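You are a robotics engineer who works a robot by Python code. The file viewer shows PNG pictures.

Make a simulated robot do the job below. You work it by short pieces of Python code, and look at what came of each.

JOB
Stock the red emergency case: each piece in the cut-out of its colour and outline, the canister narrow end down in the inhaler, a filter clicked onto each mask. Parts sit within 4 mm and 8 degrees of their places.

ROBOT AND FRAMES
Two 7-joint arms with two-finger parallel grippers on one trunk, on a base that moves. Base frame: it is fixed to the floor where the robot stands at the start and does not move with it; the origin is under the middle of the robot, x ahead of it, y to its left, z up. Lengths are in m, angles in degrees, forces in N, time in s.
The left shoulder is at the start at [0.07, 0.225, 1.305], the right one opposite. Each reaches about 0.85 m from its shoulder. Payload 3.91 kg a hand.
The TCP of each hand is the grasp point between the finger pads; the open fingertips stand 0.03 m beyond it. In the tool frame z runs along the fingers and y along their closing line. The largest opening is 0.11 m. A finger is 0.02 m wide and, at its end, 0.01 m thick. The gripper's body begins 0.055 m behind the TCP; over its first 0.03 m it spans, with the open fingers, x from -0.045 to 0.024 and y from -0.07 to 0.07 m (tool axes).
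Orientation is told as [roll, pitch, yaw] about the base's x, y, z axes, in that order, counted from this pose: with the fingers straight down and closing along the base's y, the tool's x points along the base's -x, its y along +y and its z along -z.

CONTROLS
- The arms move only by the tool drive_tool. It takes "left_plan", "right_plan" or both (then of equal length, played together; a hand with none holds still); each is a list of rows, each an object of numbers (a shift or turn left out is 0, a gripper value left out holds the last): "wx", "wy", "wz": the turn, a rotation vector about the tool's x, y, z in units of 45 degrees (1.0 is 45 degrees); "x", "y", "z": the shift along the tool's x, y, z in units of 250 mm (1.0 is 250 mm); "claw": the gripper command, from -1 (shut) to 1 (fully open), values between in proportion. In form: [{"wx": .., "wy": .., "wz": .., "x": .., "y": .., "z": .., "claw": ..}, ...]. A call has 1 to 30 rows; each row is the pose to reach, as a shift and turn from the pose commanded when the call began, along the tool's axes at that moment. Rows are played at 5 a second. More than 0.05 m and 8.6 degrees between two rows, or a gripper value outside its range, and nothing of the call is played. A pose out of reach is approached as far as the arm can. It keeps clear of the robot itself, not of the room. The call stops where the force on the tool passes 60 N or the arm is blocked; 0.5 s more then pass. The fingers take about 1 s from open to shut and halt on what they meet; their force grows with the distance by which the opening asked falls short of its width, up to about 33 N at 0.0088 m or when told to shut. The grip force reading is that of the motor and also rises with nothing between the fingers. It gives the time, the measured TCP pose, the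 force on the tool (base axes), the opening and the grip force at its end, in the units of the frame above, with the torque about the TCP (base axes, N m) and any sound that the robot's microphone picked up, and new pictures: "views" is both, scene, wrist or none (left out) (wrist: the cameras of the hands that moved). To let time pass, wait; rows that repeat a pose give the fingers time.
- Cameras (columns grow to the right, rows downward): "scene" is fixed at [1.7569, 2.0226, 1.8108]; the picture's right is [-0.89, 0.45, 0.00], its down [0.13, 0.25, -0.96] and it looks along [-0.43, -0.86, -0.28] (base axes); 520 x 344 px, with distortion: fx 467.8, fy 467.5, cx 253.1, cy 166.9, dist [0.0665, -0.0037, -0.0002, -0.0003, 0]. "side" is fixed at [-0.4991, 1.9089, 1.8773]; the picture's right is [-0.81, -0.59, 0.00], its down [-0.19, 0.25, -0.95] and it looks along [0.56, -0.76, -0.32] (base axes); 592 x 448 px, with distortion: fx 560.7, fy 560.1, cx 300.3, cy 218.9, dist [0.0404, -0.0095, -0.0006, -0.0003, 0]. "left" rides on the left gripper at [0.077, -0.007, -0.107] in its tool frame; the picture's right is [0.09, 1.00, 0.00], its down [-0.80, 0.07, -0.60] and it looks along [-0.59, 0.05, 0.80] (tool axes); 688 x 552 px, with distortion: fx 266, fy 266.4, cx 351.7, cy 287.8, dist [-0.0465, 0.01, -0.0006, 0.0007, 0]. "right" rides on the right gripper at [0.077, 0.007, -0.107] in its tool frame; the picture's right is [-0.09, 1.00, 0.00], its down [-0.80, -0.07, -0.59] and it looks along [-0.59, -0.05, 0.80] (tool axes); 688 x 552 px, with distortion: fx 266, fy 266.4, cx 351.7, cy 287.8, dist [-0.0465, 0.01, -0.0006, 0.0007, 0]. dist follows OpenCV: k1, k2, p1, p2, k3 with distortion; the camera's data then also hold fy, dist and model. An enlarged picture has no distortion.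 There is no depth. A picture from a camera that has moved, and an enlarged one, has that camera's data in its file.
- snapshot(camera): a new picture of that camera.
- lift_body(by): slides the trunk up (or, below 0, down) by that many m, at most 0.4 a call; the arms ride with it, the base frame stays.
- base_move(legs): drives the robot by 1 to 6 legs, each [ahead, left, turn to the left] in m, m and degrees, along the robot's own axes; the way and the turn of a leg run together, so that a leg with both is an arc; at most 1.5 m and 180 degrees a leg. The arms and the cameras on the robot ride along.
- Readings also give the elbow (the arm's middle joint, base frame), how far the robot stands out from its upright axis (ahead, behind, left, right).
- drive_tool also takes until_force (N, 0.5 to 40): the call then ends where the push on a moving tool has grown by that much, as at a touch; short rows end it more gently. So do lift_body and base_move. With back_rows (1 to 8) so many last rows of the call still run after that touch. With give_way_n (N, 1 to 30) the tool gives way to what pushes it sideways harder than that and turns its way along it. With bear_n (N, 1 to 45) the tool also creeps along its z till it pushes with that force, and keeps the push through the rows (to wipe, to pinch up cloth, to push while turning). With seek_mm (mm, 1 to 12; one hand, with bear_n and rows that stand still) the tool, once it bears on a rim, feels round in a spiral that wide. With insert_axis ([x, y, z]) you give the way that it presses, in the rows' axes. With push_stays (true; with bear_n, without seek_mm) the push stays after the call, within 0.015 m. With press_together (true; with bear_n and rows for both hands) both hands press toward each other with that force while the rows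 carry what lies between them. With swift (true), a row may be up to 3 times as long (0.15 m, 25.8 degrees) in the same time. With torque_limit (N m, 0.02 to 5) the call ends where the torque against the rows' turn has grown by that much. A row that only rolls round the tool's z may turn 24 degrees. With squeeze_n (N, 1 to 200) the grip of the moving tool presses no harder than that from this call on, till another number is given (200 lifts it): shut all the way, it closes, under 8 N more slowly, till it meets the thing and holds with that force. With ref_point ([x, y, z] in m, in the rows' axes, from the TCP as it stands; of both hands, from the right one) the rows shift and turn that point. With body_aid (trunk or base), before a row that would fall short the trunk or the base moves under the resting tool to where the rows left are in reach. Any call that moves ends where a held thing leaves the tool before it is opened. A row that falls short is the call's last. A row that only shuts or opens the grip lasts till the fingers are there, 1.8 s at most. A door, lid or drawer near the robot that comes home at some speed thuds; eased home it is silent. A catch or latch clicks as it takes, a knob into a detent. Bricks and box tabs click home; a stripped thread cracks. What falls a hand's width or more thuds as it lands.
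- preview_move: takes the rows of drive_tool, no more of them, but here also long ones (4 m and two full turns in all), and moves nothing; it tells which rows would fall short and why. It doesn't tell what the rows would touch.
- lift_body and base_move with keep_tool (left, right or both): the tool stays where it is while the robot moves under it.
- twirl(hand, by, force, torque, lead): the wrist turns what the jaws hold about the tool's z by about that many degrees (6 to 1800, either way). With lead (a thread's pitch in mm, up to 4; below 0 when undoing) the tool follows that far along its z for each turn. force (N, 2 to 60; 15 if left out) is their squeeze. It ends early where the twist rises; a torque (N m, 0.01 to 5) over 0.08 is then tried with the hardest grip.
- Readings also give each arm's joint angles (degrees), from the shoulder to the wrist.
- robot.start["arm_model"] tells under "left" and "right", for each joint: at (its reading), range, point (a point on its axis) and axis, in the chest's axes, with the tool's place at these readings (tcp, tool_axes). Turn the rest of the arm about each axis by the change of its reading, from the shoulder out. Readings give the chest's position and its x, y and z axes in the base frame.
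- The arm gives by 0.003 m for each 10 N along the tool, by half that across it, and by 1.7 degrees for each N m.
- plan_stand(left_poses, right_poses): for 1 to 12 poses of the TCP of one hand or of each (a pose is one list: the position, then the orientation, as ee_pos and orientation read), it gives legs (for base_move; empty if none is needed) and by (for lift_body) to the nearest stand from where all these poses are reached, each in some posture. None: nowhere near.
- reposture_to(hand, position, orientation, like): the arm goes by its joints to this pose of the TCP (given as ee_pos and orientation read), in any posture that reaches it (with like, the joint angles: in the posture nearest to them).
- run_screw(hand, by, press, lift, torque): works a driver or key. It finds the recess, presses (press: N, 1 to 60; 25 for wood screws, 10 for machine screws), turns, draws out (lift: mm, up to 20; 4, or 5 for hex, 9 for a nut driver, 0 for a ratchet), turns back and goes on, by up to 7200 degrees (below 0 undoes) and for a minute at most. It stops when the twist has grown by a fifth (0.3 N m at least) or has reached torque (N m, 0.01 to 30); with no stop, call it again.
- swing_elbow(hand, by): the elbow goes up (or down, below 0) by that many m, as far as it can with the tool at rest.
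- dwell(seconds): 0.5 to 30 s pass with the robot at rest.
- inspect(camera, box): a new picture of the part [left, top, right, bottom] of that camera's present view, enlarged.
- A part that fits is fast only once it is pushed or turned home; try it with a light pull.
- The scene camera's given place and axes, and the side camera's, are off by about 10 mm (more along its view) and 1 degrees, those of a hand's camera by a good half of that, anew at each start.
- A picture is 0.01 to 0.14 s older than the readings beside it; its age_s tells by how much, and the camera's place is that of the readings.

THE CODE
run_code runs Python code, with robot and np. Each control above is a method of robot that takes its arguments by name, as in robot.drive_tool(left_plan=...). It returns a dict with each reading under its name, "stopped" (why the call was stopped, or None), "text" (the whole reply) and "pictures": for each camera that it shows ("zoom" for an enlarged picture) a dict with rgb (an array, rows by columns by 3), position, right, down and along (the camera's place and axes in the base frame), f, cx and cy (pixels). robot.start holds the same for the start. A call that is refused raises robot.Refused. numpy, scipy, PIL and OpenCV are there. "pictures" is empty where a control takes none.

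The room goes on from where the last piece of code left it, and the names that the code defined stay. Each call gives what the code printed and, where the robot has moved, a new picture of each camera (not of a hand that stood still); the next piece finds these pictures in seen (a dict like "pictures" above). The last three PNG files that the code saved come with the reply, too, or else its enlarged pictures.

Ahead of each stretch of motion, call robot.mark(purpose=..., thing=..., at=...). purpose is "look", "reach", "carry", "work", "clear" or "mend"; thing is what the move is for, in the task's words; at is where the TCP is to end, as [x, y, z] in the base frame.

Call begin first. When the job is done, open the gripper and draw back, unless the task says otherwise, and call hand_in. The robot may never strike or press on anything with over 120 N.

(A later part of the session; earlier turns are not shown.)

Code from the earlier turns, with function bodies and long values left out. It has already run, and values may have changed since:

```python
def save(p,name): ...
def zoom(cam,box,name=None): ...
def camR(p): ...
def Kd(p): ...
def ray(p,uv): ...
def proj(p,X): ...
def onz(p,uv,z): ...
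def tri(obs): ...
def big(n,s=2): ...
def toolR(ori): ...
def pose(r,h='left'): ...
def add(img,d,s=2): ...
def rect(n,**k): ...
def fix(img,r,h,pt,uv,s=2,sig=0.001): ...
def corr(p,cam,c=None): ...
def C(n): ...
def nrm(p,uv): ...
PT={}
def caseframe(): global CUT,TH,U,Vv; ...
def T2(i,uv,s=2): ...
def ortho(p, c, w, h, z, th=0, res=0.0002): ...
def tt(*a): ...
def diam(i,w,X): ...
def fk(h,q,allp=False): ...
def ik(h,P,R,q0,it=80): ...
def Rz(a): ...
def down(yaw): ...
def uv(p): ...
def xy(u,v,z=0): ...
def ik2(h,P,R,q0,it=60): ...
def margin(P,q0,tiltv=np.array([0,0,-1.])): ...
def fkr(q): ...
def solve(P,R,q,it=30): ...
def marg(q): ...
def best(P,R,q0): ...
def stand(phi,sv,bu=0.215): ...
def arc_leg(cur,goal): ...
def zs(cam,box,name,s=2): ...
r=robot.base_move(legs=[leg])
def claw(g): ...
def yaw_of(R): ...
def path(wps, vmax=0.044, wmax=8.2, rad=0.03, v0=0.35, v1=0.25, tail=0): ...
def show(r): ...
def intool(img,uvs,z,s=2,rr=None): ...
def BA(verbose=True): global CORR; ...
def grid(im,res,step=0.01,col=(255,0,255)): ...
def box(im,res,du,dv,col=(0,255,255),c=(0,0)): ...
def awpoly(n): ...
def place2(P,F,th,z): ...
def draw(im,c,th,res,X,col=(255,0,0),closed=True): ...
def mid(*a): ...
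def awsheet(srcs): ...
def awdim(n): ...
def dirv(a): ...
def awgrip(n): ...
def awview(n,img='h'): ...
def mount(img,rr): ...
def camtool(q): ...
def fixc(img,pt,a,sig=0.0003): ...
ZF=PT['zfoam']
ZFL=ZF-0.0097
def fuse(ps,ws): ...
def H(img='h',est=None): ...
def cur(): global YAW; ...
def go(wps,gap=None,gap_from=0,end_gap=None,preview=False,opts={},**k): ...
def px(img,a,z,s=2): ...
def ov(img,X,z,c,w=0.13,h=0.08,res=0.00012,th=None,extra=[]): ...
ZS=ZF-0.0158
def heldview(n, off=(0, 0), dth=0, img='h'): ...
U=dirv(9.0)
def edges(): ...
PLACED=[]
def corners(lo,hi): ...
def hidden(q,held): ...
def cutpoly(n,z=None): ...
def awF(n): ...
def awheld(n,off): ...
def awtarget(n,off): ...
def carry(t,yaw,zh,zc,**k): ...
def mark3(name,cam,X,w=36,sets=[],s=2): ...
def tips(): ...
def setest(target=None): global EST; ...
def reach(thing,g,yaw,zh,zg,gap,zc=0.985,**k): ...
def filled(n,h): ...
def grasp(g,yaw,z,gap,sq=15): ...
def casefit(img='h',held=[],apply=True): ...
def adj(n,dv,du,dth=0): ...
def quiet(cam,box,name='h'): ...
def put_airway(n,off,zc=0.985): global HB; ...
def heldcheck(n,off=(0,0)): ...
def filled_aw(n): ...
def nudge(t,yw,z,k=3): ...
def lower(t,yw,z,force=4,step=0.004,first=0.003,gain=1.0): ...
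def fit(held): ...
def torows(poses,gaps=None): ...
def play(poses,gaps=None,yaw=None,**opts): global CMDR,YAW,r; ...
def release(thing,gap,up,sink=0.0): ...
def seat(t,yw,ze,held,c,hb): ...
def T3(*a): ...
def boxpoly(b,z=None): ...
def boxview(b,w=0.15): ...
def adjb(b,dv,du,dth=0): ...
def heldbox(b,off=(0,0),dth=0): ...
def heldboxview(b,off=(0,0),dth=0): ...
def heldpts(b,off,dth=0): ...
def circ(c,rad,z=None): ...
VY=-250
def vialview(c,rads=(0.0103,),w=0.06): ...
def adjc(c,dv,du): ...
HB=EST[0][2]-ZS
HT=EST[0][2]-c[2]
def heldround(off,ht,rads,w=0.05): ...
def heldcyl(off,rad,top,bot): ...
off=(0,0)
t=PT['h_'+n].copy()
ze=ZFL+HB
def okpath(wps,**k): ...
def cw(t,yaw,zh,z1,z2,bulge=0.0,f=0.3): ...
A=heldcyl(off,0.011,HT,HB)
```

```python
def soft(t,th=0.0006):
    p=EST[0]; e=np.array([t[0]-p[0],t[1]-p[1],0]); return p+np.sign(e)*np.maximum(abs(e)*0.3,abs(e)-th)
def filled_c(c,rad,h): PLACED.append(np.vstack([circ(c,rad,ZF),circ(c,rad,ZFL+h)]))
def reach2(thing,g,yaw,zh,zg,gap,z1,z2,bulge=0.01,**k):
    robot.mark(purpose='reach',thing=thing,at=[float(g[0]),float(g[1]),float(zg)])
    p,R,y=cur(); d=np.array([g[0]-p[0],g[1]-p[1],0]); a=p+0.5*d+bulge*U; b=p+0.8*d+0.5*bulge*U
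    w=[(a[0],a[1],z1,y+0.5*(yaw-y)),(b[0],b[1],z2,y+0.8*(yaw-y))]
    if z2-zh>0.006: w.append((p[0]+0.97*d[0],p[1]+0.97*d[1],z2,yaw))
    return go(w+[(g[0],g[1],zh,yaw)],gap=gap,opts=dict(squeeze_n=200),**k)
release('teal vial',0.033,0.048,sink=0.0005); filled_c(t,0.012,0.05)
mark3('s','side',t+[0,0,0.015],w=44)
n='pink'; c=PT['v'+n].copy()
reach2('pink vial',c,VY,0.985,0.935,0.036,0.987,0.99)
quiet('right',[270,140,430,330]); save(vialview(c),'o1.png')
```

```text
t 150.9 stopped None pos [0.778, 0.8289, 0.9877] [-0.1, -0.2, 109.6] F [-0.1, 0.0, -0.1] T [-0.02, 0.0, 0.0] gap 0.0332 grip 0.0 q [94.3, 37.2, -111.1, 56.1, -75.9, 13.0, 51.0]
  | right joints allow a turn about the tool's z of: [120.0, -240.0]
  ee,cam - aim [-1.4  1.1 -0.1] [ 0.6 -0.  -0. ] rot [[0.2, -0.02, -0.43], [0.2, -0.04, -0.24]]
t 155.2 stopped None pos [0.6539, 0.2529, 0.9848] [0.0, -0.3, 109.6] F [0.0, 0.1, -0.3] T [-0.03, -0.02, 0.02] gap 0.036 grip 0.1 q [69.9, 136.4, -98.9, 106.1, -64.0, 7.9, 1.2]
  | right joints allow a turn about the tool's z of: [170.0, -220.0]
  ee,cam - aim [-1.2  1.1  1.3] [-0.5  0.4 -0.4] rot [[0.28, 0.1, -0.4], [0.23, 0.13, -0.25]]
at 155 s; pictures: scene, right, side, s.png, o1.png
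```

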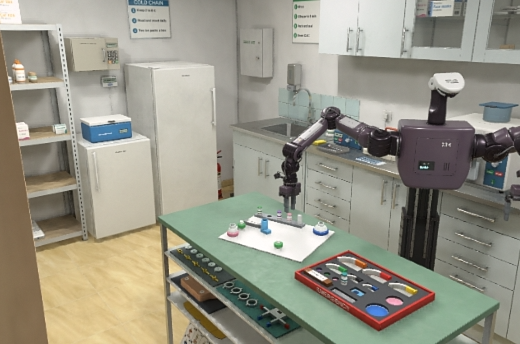

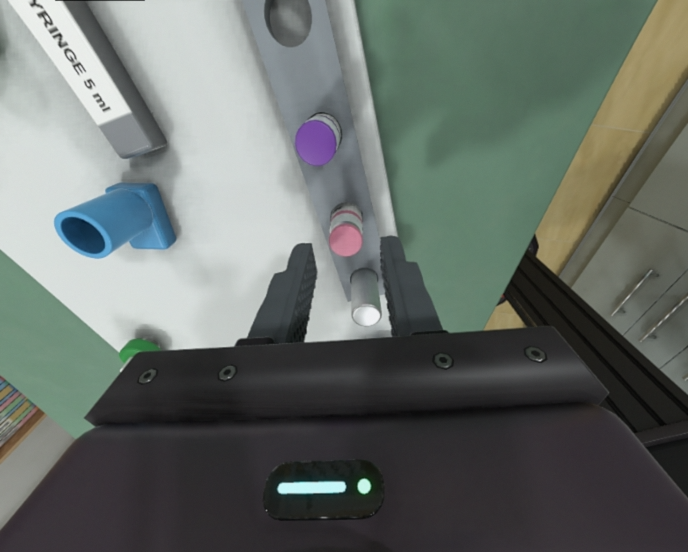

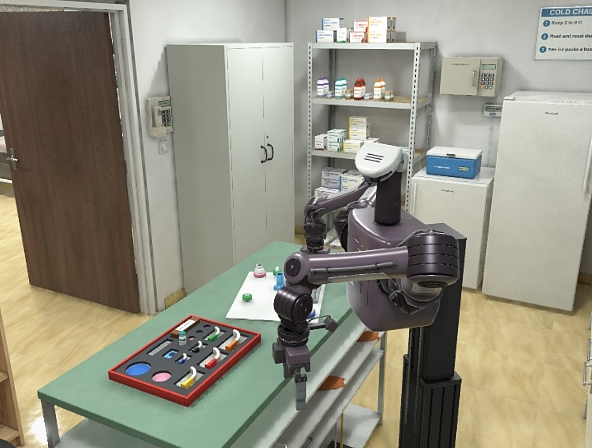

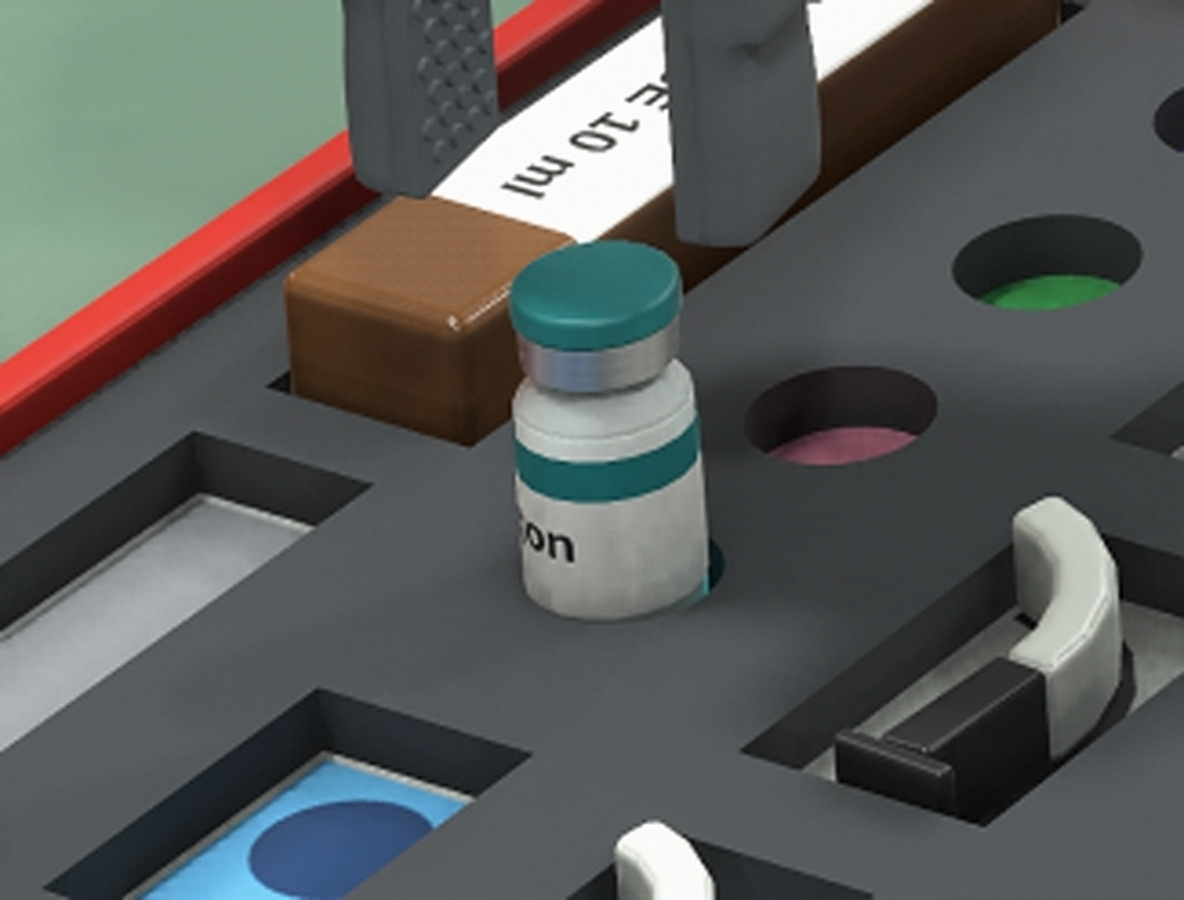

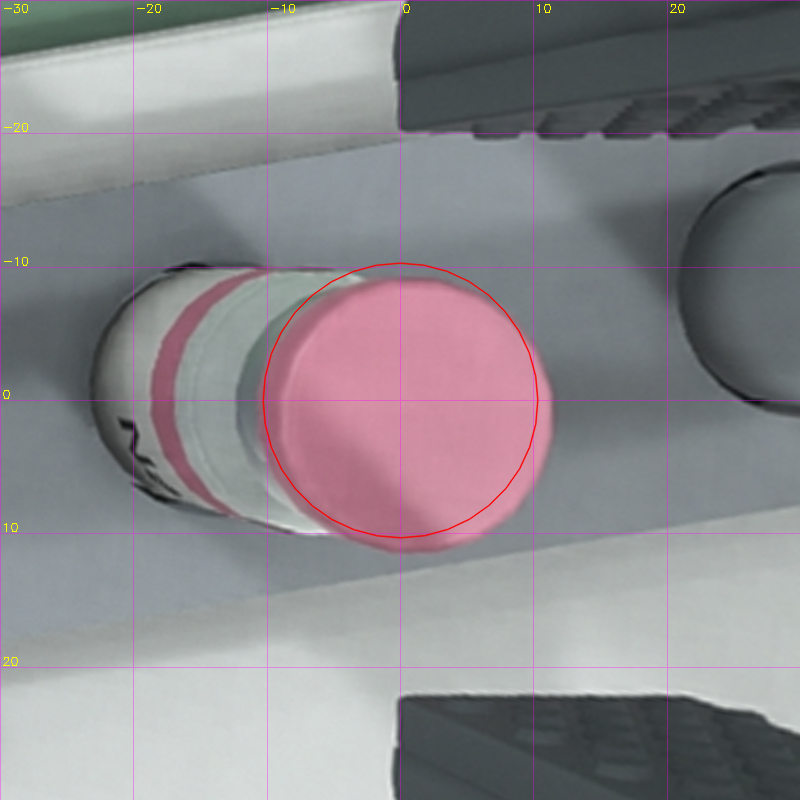

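```python
c=adjc(c,1.1,1.1)
grasp(c,VY,0.9355,0.036,sq=12)
HB=EST[0][2]-ZS; HT=EST[0][2]-c[2]
print(HB,HT); save(heldround((0,0),HT,(0.0103,)),'o1.png')
t=PT['h_'+n].copy()
for z1,z2 in ((1.0,0.99),(0.998,0.985),(0.995,0.975)):
    print(z1,z2,[okpath(cw(t,VY,ZF+0.007+HB,z1,z2,bu),vmax=vm,v0=0.3,v1=0.22,rad=0.025) for bu in(0,0.025) for vm in(0.044,0.035)])
```

```text
t 158.6 stopped None pos [0.6538, 0.2568, 0.9336] [0.0, -0.2, 110.0] F [0.4, 0.0, -0.1] T [0.0, 0.02, 0.01] gap 0.0209 grip 9.8 q [73.5, 132.0, -108.7, 102.7, -57.3, 4.4, 0.8]
  | right_mean force: [0.21, -0.05, 0.41] / right joints allow a turn about the tool's z of: [180.0, -190.0]
  ee,cam - aim [-2.   3.6 -0.4] [-0.3  0.8  1.1] rot [[0.19, 0.07, 0.0], [0.18, -0.1, 0.01]]
0.04894354476097984 -0.0011803312183998882
1.0 0.99 [True, True, True, True]
0.998 0.985 [True, True, True, True]
0.995 0.975 [True, True, True, True]
at 159 s; pictures: scene, right, side, o1.png
```

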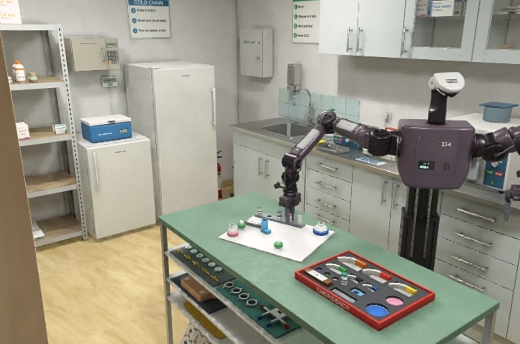

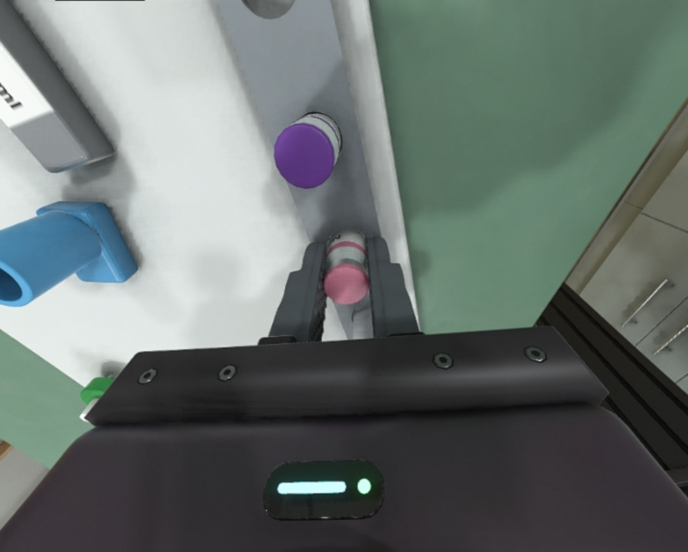

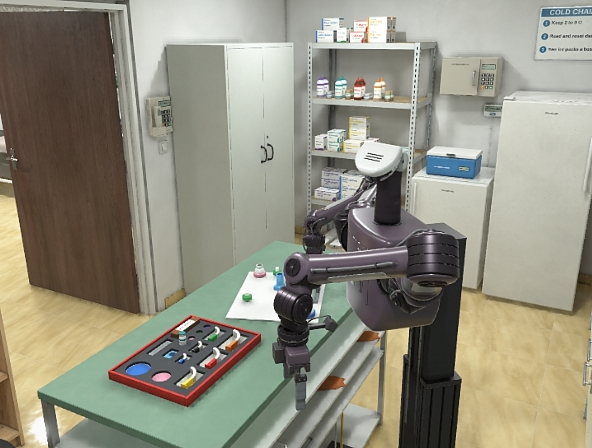

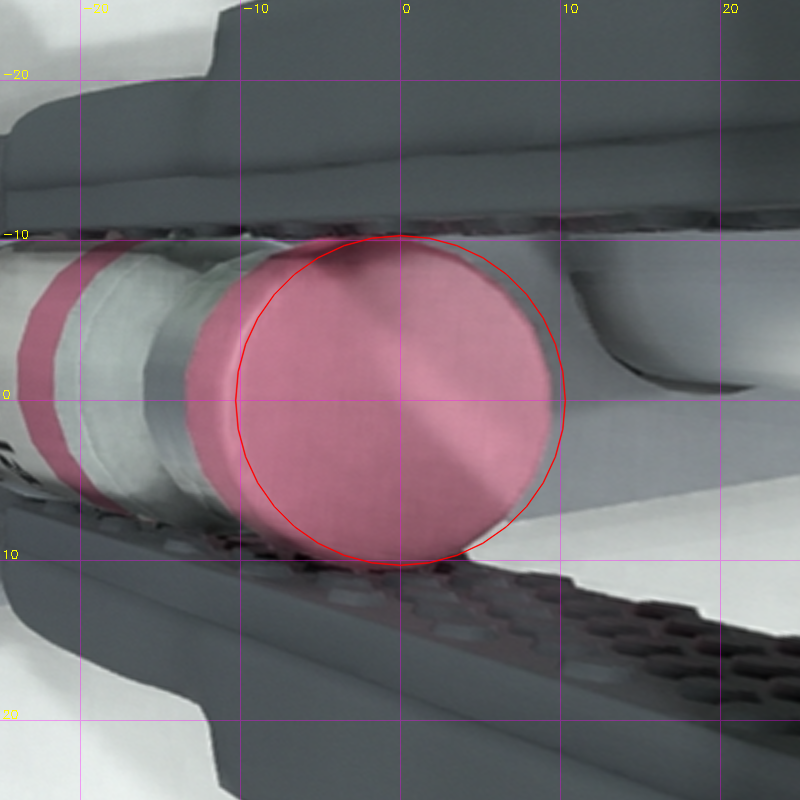

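```python
def seat(t,yw,ze,held,c,hb,cam='scene',w=54,lim=0.0028):
    ok=fit([held()]); e=(t-EST[0])[:2]; print('err',(e*1e3).round(1),'over foam',round((EST[0][2]-hb-ZF)*1e3,1))
    assert ok and np.linalg.norm(e)<0.006
    if np.linalg.norm(e)>lim:
        p=EST[0]; nudge(soft(t),yw,min(p[2]-0.001,ZF+0.003+hb))
        ok=fit([held()]); e=(t-EST[0])[:2]; print('err',(e*1e3).round(1)); assert ok and np.linalg.norm(e)<0.002
    lower(soft(t),yw,ze+0.0003,first=min(0.004,max(0.001,EST[0][2]-hb-ZF-0.002)))
    fit([held()]); print('err',((t-EST[0])[:2]*1e3).round(1),'bottom over floor',round((EST[0][2]-hb-ZFL)*1e3,1),'tips over foam',round((EST[0][2]-0.03-ZF)*1e3,1))
    mark3('h',cam,c,w=w)
def put_vial(n,off,z1=1.0,z2=0.987,bu=0.012):
    global t
    t=PT['h_'+n]-down(VY)@np.array([off[0],off[1],0]); ze=ZFL+HB
    robot.mark(purpose='carry',thing=n+' vial',at=[float(t[0]),float(t[1]),float(ze)])
    go(cw(t+[-0.0005,0.0008,0],VY,ZF+0.007+HB,z1,z2,bu),vmax=0.04,v0=0.3,v1=0.22,rad=0.025)
    assert r['right_finger_gap']>0.018
    seat(t,VY,ze,lambda:heldcyl(off,0.011,HT,HB),t+[0,0,0.015],HB,w=44)
put_vial('pink',(0.0005,0))
```

```text
t 162.8 stopped None pos [0.7829, 0.7867, 0.9563] [0.0, -0.2, 110.0] F [0.0, -0.2, 0.4] T [-0.02, -0.03, 0.01] gap 0.0209 grip 9.8 q [91.8, 44.6, -110.8, 63.0, -72.7, 9.8, 50.4]
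  | right joints allow a turn about the tool's z of: [130.0, -240.0]
  ee,cam - aim [-1.9  0.7 -0.8] [-1.3  0.1  1.1] rot [[0.19, 0.07, 0.0], [0.06, 0.02, -0.06]]
casefit n 190 shift mm [ 0.01 -0.96  0.42] rot [-0.04 -0.15 -0.08] bias 0.09 mad 0.13
err [ 1.5 -0. ] over foam 7.6
t 164.4 stopped None pos [0.7839, 0.7863, 0.9401] [0.0, -0.2, 110.0] F [1.5, 0.6, 3.2] T [-0.02, -0.05, 0.02] gap 0.0209 grip 9.6 q [89.7, 44.0, -110.9, 61.4, -70.8, 9.6, 49.8]
  | right joints allow a turn about the tool's z of: [130.0, -240.0]
  ee,cam - aim [-0.8  1.  -0.6] [-0.2  1.  -0.5] rot [[0.19, 0.07, 0.0], [0.21, 0.03, -0.14]]
casefit n 171 shift mm [ 0.87 -1.47 -0.03] rot [-0.04 -0.09 -0.01] bias 0.06 mad 0.16
err [0.  0.8] bottom over floor -0.1 tips over foam 9.2
at 164 s; pictures: scene, right, side, h.png
```

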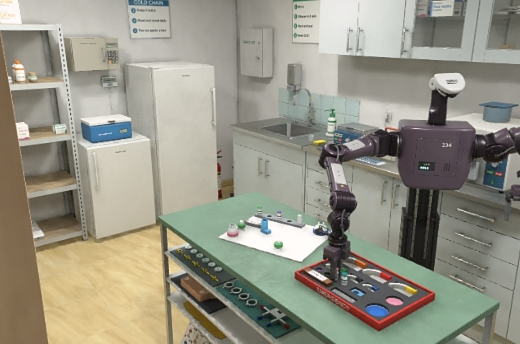

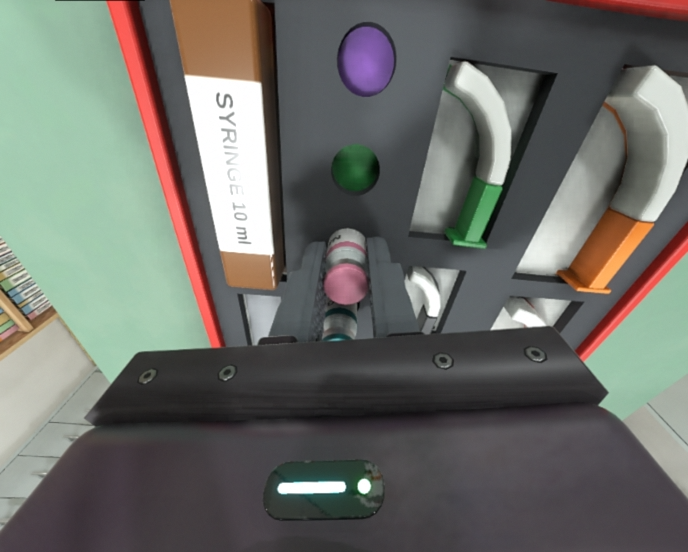

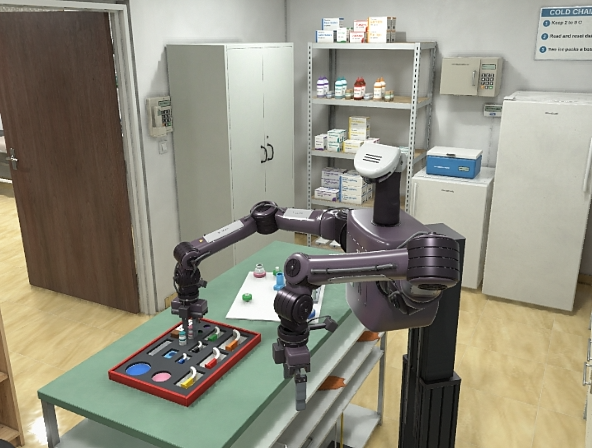

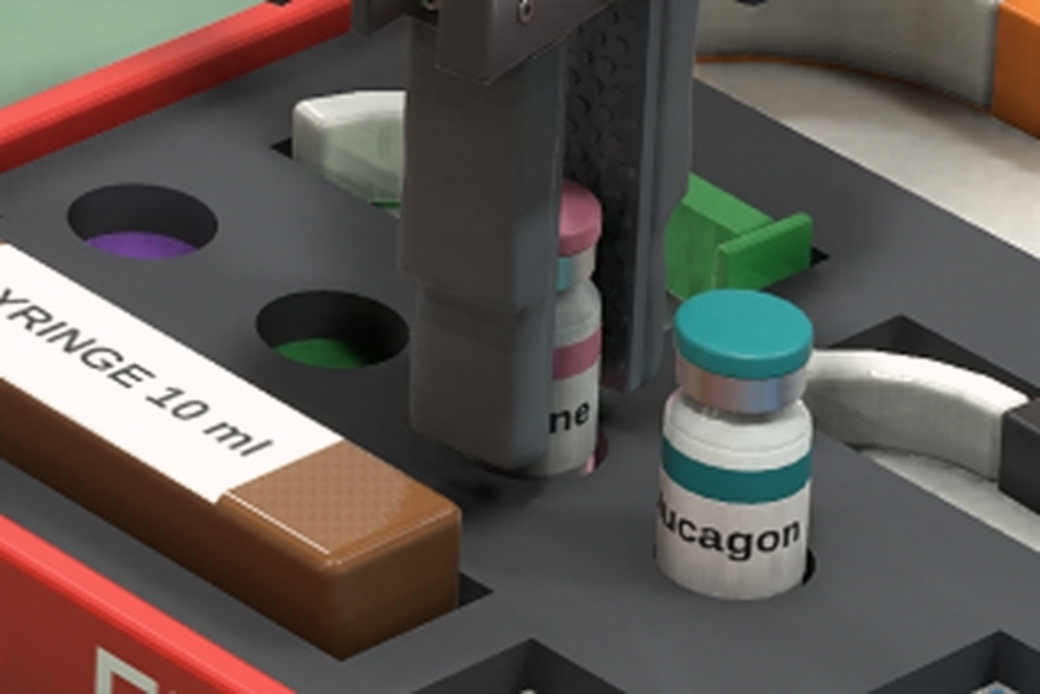

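```python
release('pink vial',0.033,0.048); filled_c(t,0.012,0.05)
n='green'; c=PT['v'+n].copy()
reach2('green vial',c,VY,0.985,0.935,0.036,0.987,0.99,bulge=-0.005)
quiet('right',[270,140,430,330]); save(vialview(c),'o1.png')
```

```text
t 167.3 stopped None pos [0.7839, 0.7875, 0.9864] [0.0, 0.1, 109.9] F [-0.1, -0.9, 0.1] T [0.0, 0.01, -0.01] gap 0.0332 grip 0.1 q [97.5, 44.8, -115.0, 65.0, -74.0, 12.9, 51.5]
  | right joints allow a turn about the tool's z of: [120.0, -230.0]
  ee,cam - aim [-1.4  3.1 -1.9] [ 0.4  1.3 -2.1] rot [[-0.13, -0.04, -0.08], [-0.02, -0.06, 0.0]]
t 171.9 stopped None pos [0.7367, 0.1052, 0.9845] [0.0, 0.0, 109.9] F [-0.1, -0.3, -0.4] T [0.0, 0.01, 0.0] gap 0.0364 grip 0.1 q [65.7, 117.5, -105.6, 59.0, -62.0, 28.0, -22.3]
  | right joints allow a turn about the tool's z of: [210.0, -250.0]
  ee,cam - aim [-0.7 -0.4  1. ] [-0.3 -3.1  0.2] rot [[0.0, 0.0, -0.1], [-0.08, 0.03, 0.03]]
at 172 s; pictures: scene, right, side, o1.png
```

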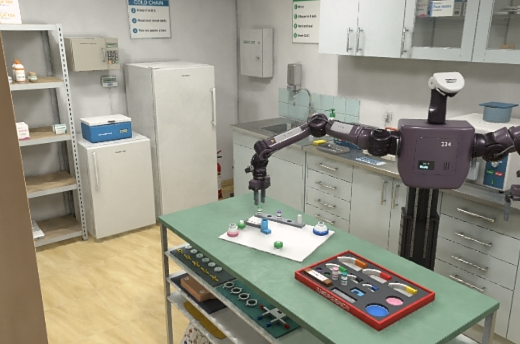

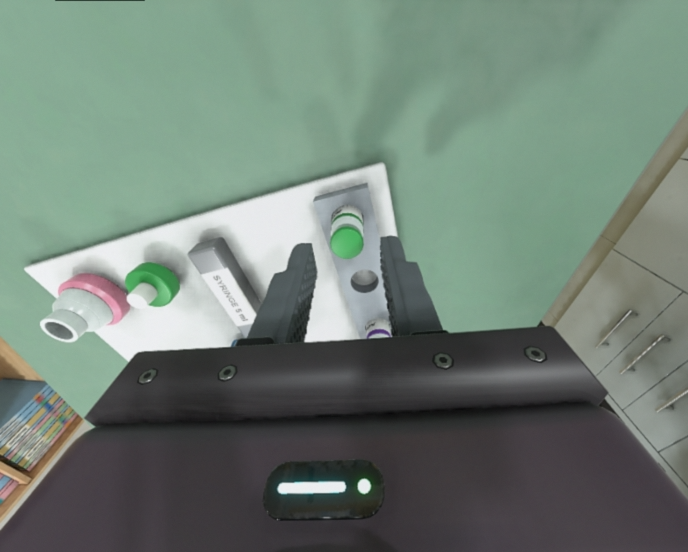

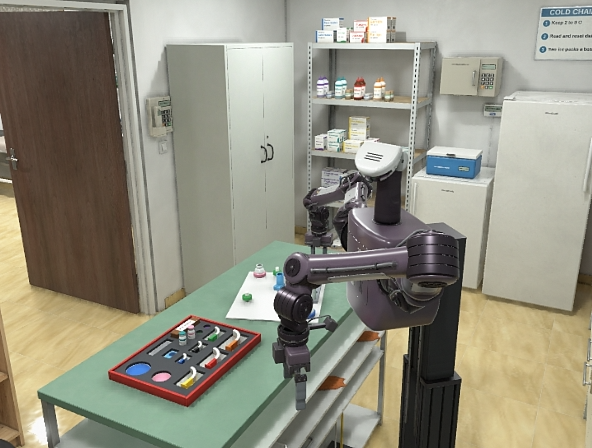

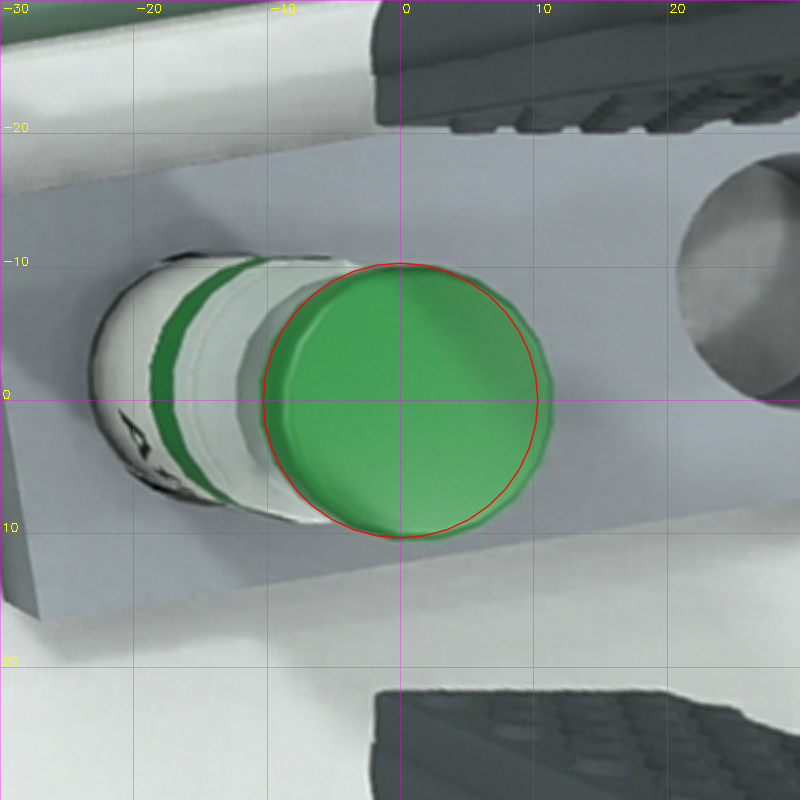

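```python
c=adjc(c,1.0,0.1)
grasp(c,VY,0.9355,0.036,sq=12)
HB=EST[0][2]-ZS; HT=EST[0][2]-c[2]
print(HB,HT); save(heldround((0,0),HT,(0.0103,)),'o1.png')
t=PT['h_'+n].copy()
for z1,z2 in ((1.0,0.995),(0.995,0.988)):
    print(z1,z2,[okpath(cw(t,VY,ZF+0.007+HB,z1,z2,bu),vmax=vm,v0=0.3,v1=0.22,rad=0.025) for bu in(-0.012,0) for vm in(0.044,0.04,0.035)])
```

```text
t 175.7 stopped None pos [0.7363, 0.1077, 0.9327] [-0.1, 0.2, 109.9] F [0.7, 0.6, -0.4] T [-0.01, -0.02, -0.03] gap 0.0211 grip 9.7 q [72.3, 113.6, -118.0, 57.0, -53.8, 28.5, -18.1]
  | right_mean force: [-0.13, -0.11, 0.35] / right joints allow a turn about the tool's z of: [220.0, -240.0]
  ee,cam - aim [-0.9  1.2 -1.3] [ 1.9 -0.  -1.4] rot [[-0.15, -0.16, -0.1], [-0.12, -0.13, -0.03]]
0.04778249899310005 -0.0022859603685947416
1.0 0.995 [True, True, True, True, True, True]
0.995 0.988 [True, True, True, True, True, True]
at 176 s; pictures: scene, right, side, o1.png
```

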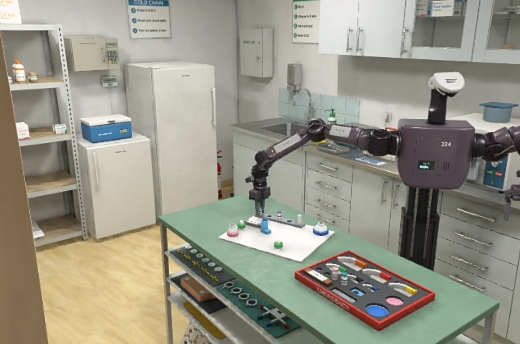

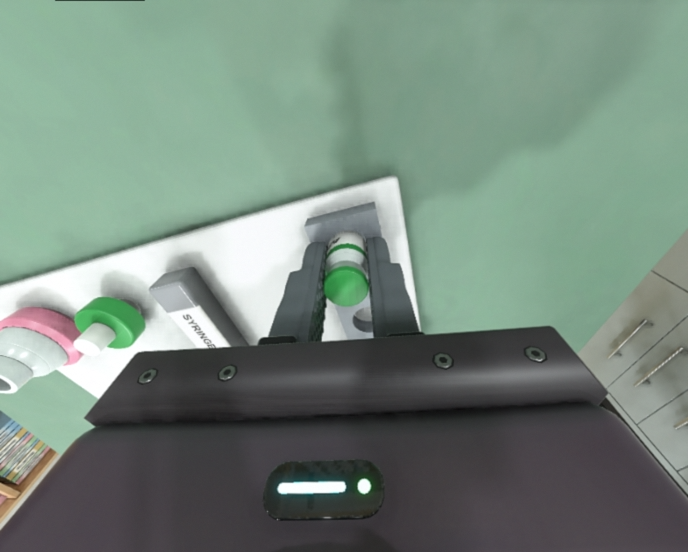

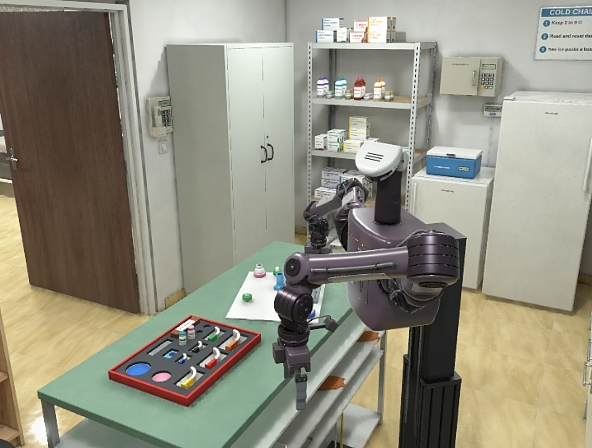

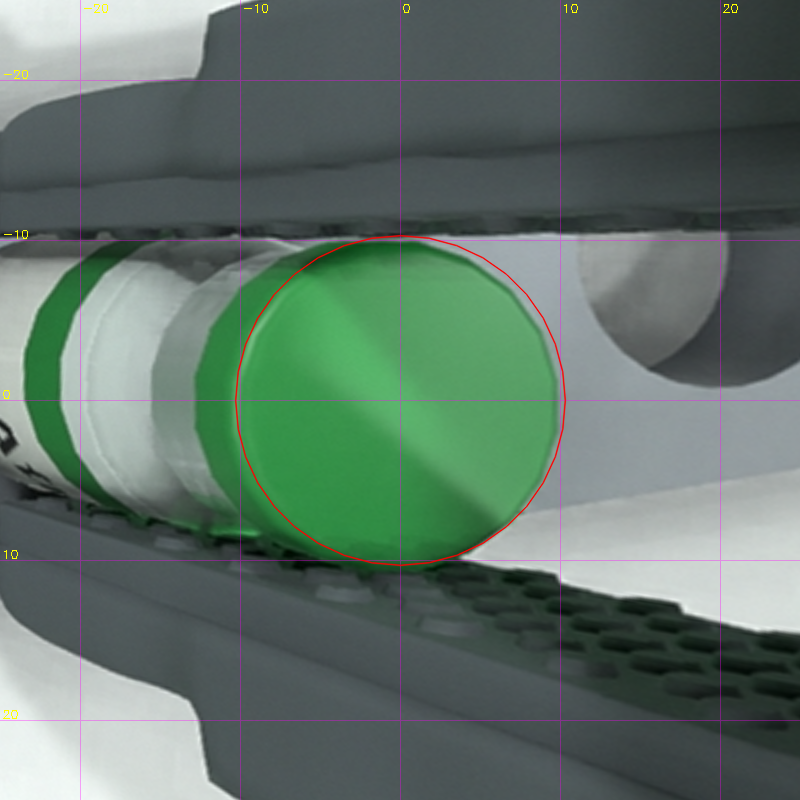

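```python
put_vial('green',(0.0001,0),z1=0.995,z2=0.988,bu=-0.008)
```

```text
t 180.3 stopped None pos [0.7918, 0.7457, 0.9576] [0.0, 0.2, 109.8] F [0.2, -0.6, 0.0] T [0.0, -0.02, 0.03] gap 0.0211 grip 9.7 q [89.8, 51.9, -106.8, 67.1, -74.2, 6.2, 46.9]
  | right joints allow a turn about the tool's z of: [130.0, -230.0]
  ee,cam - aim [-0.1  2.5  1.7] [0.7 0.4 3.4] rot [[-0.19, -0.07, -0.2], [-0.15, -0.03, -0.07]]
casefit n 88 shift mm [ 1.37 -1.08  0.27] rot [-0.    0.   -0.19] bias 0.14 mad 0.06
err [-1.1 -0.5] over foam 9.0
t 182.0 stopped None pos [0.79, 0.7453, 0.9378] [0.0, 0.2, 109.9] F [-0.1, 0.2, 1.6] T [0.05, 0.01, 0.03] gap 0.0211 grip 10.0 q [87.5, 51.3, -106.8, 66.3, -72.0, 5.8, 46.8]
  | right joints allow a turn about the tool's z of: [130.0, -230.0]
  ee,cam - aim [-3.   2.6 -1.7] [-0.6  0.3  0.2] rot [[-0.19, -0.07, -0.1], [-0.23, -0.15, -0.04]]
casefit n 72 shift mm [-0.41 -1.04  0.37] rot [ 0.01 -0.01 -0.09] bias 0.07 mad 0.14
err [ 0.8 -0. ] bottom over floor 0.3 tips over foam 8.4
at 182 s; pictures: scene, right, side, h.png
```

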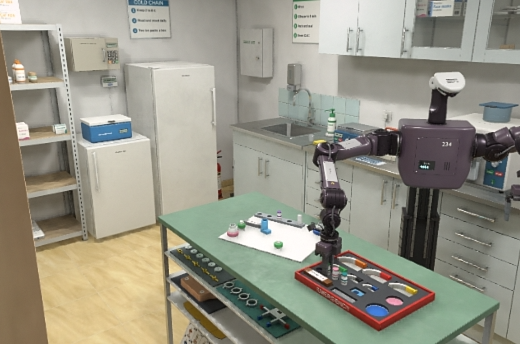

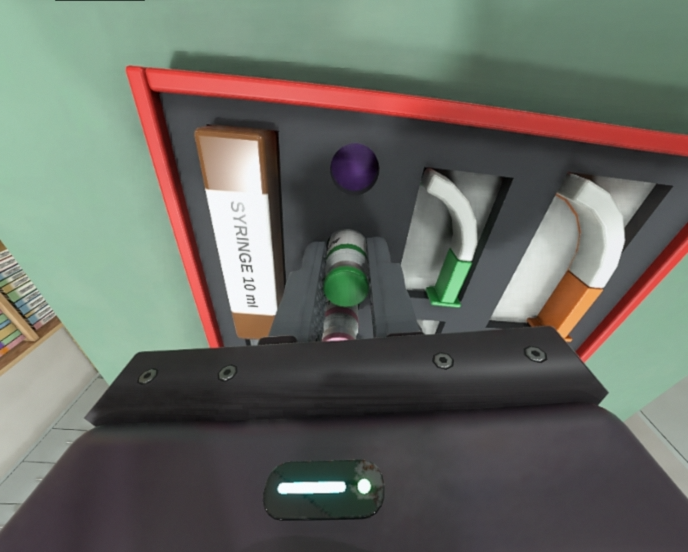

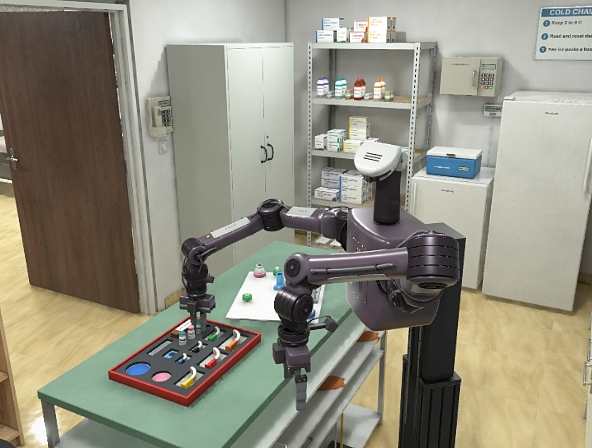

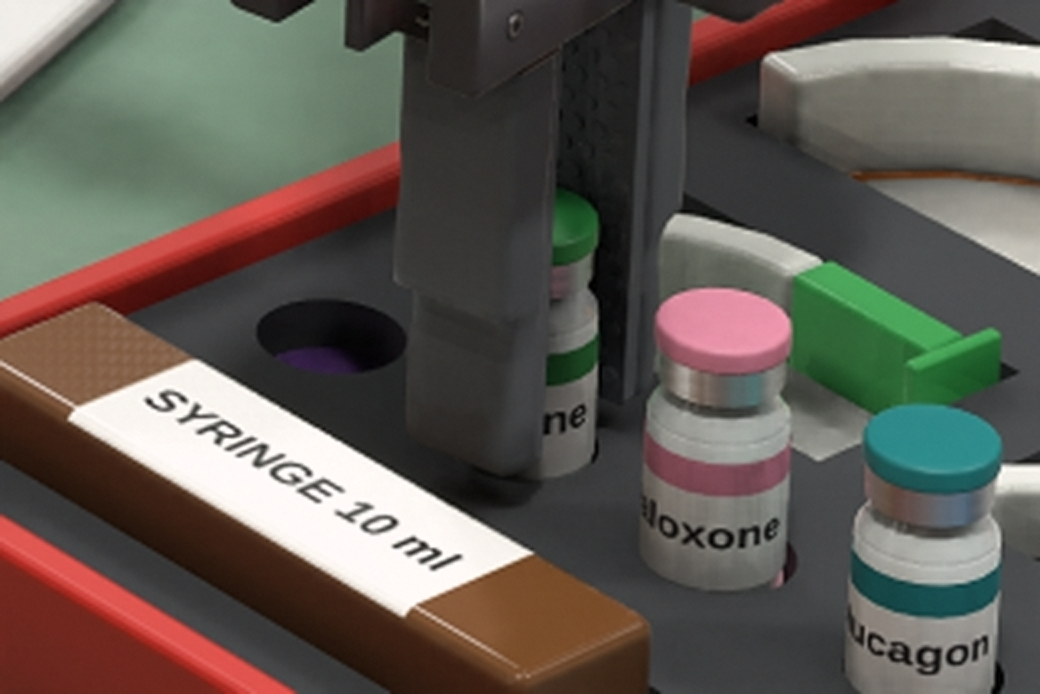

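```python
release('green vial',0.033,0.048); filled_c(t,0.012,0.05)
n='purple'; c=PT['v'+n].copy()
reach2('purple vial',c,VY,0.985,0.935,0.036,0.987,0.99,bulge=0.005)
quiet('right',[270,140,430,330]); save(vialview(c),'o1.png')
```

```text
t 184.9 stopped None pos [0.7902, 0.7443, 0.9861] [0.0, 0.2, 109.9] F [0.6, -0.6, 0.2] T [0.01, 0.0, 0.0] gap 0.0331 grip 0.1 q [98.1, 52.5, -113.9, 70.9, -75.0, 10.1, 49.4]
  | right joints allow a turn about the tool's z of: [120.0, -230.0]
  ee,cam - aim [-1.4  1.8 -1.5] [ 0.3  0.2 -0.7] rot [[-0.15, -0.05, -0.09], [-0.13, -0.01, -0.05]]
t 188.4 stopped None pos [0.682, 0.2038, 0.9813] [0.0, 0.0, 109.9] F [-0.7, -0.4, 0.3] T [0.0, -0.02, -0.01] gap 0.036 grip 0.0 q [65.5, 131.8, -99.9, 93.5, -60.4, 14.4, -5.4]
  | right joints allow a turn about the tool's z of: [180.0, -230.0]
  ee,cam - aim [-0.6  0.7 -2.2] [ 1.1 -1.4 -2.1] rot [[0.0, 0.0, -0.1], [0.1, -0.1, 0.1]]
at 188 s; pictures: scene, right, side, o1.png
```

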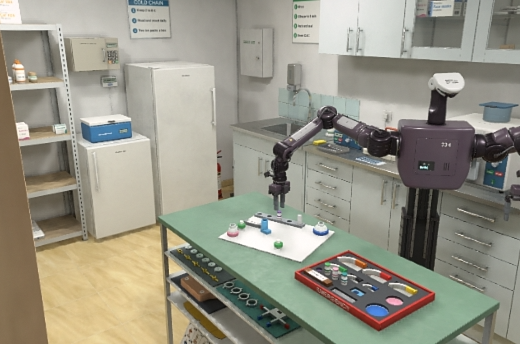

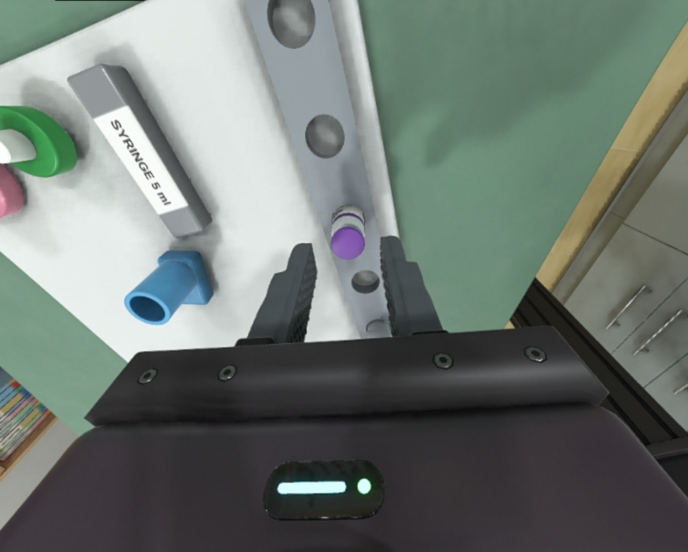

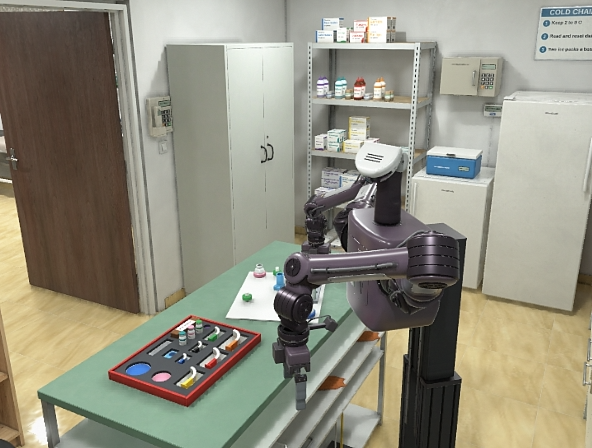

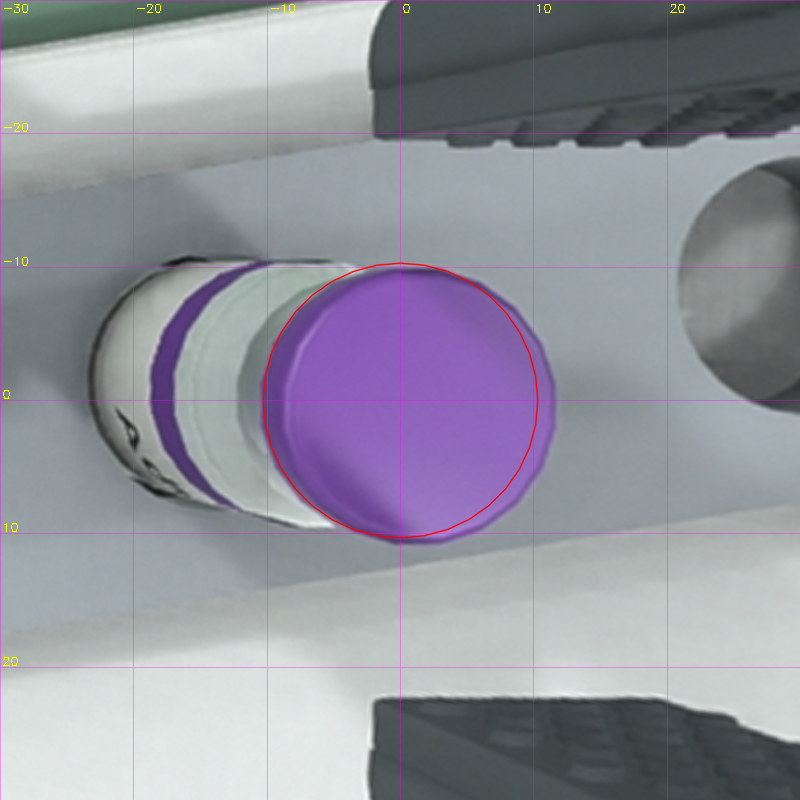

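```python
c=adjc(c,1.1,0.4)
grasp(c,VY,0.9355,0.036,sq=12)
HB=EST[0][2]-ZS; HT=EST[0][2]-c[2]
print(HB,HT); save(heldround((0,0),HT,(0.0103,)),'o1.png')
assert 0.019<r['right_finger_gap']<0.023
off=(0.0002,0); t=PT['h_'+n]-down(VY)@np.array([off[0],off[1],0]); ze=ZFL+HB
print([okpath(cw(t,VY,ZF+0.007+HB,z1,z2,0.008),vmax=0.04,v0=0.3,v1=0.22,rad=0.025) for z1,z2 in((0.995,0.99),(0.985,0.98))])
robot.mark(purpose='carry',thing='purple vial',at=[float(t[0]),float(t[1]),float(ze)])
go(cw(t+[-0.0003,0.0005,0],VY,ZF+0.006+HB,0.985,0.982,0.008),vmax=0.04,v0=0.3,v1=0.22,rad=0.025)
ok=fit([heldcyl(off,0.011,HT,HB)]); print('err',((t-EST[0])[:2]*1e3).round(1),'over foam',round((EST[0][2]-HB-ZF)*1e3,1))
A=heldcyl(off,0.011,HT,HB)
for cam in('side','scene'): mark3('m_'+cam,cam,EST[0]-[0,0,0.035],w=36,sets=[A[:36],A[36:],circ(PT['h_'+n],0.0124)])
```

```text
t 192.0 stopped None pos [0.6834, 0.2052, 0.9349] [-0.1, 0.0, 109.9] F [-0.2, 0.3, -0.7] T [0.0, -0.01, -0.01] gap 0.0212 grip 9.9 q [69.2, 127.8, -108.3, 90.6, -54.7, 12.3, -4.8]
  | right_mean force: [-0.04, -0.03, 0.06] / right joints allow a turn about the tool's z of: [190.0, -230.0]
  ee,cam - aim [0.8 0.9 0.9] [ 0.9 -1.7  2.1] rot [[0.03, -0.09, -0.1], [0.07, -0.0, 0.02]]
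0.04964026267459898 -0.0004543968781215435
[True, True]
t 196.0 stopped None pos [0.7981, 0.7027, 0.9568] [-0.1, -0.2, 110.0] F [-0.1, -0.1, 1.3] T [-0.01, 0.01, -0.03] gap 0.0212 grip 9.8 q [87.1, 59.8, -101.0, 71.8, -76.3, 2.7, 43.2]
  | right joints allow a turn about the tool's z of: [130.0, -230.0]
  ee,cam - aim [-0.6  2.  -0. ] [1.  0.8 0.3] rot [[0.22, -0.03, -0.0], [0.13, -0.02, -0.05]]
casefit n 61 shift mm [ 0.21 -1.05 -0.7 ] rot [-0.    0.   -0.11] bias 0.2 mad 0.04
err [-0.1 -0.3] over foam 5.4
at 196 s; pictures: scene, right, side, o1.png, m_side.png, m_scene.png
```

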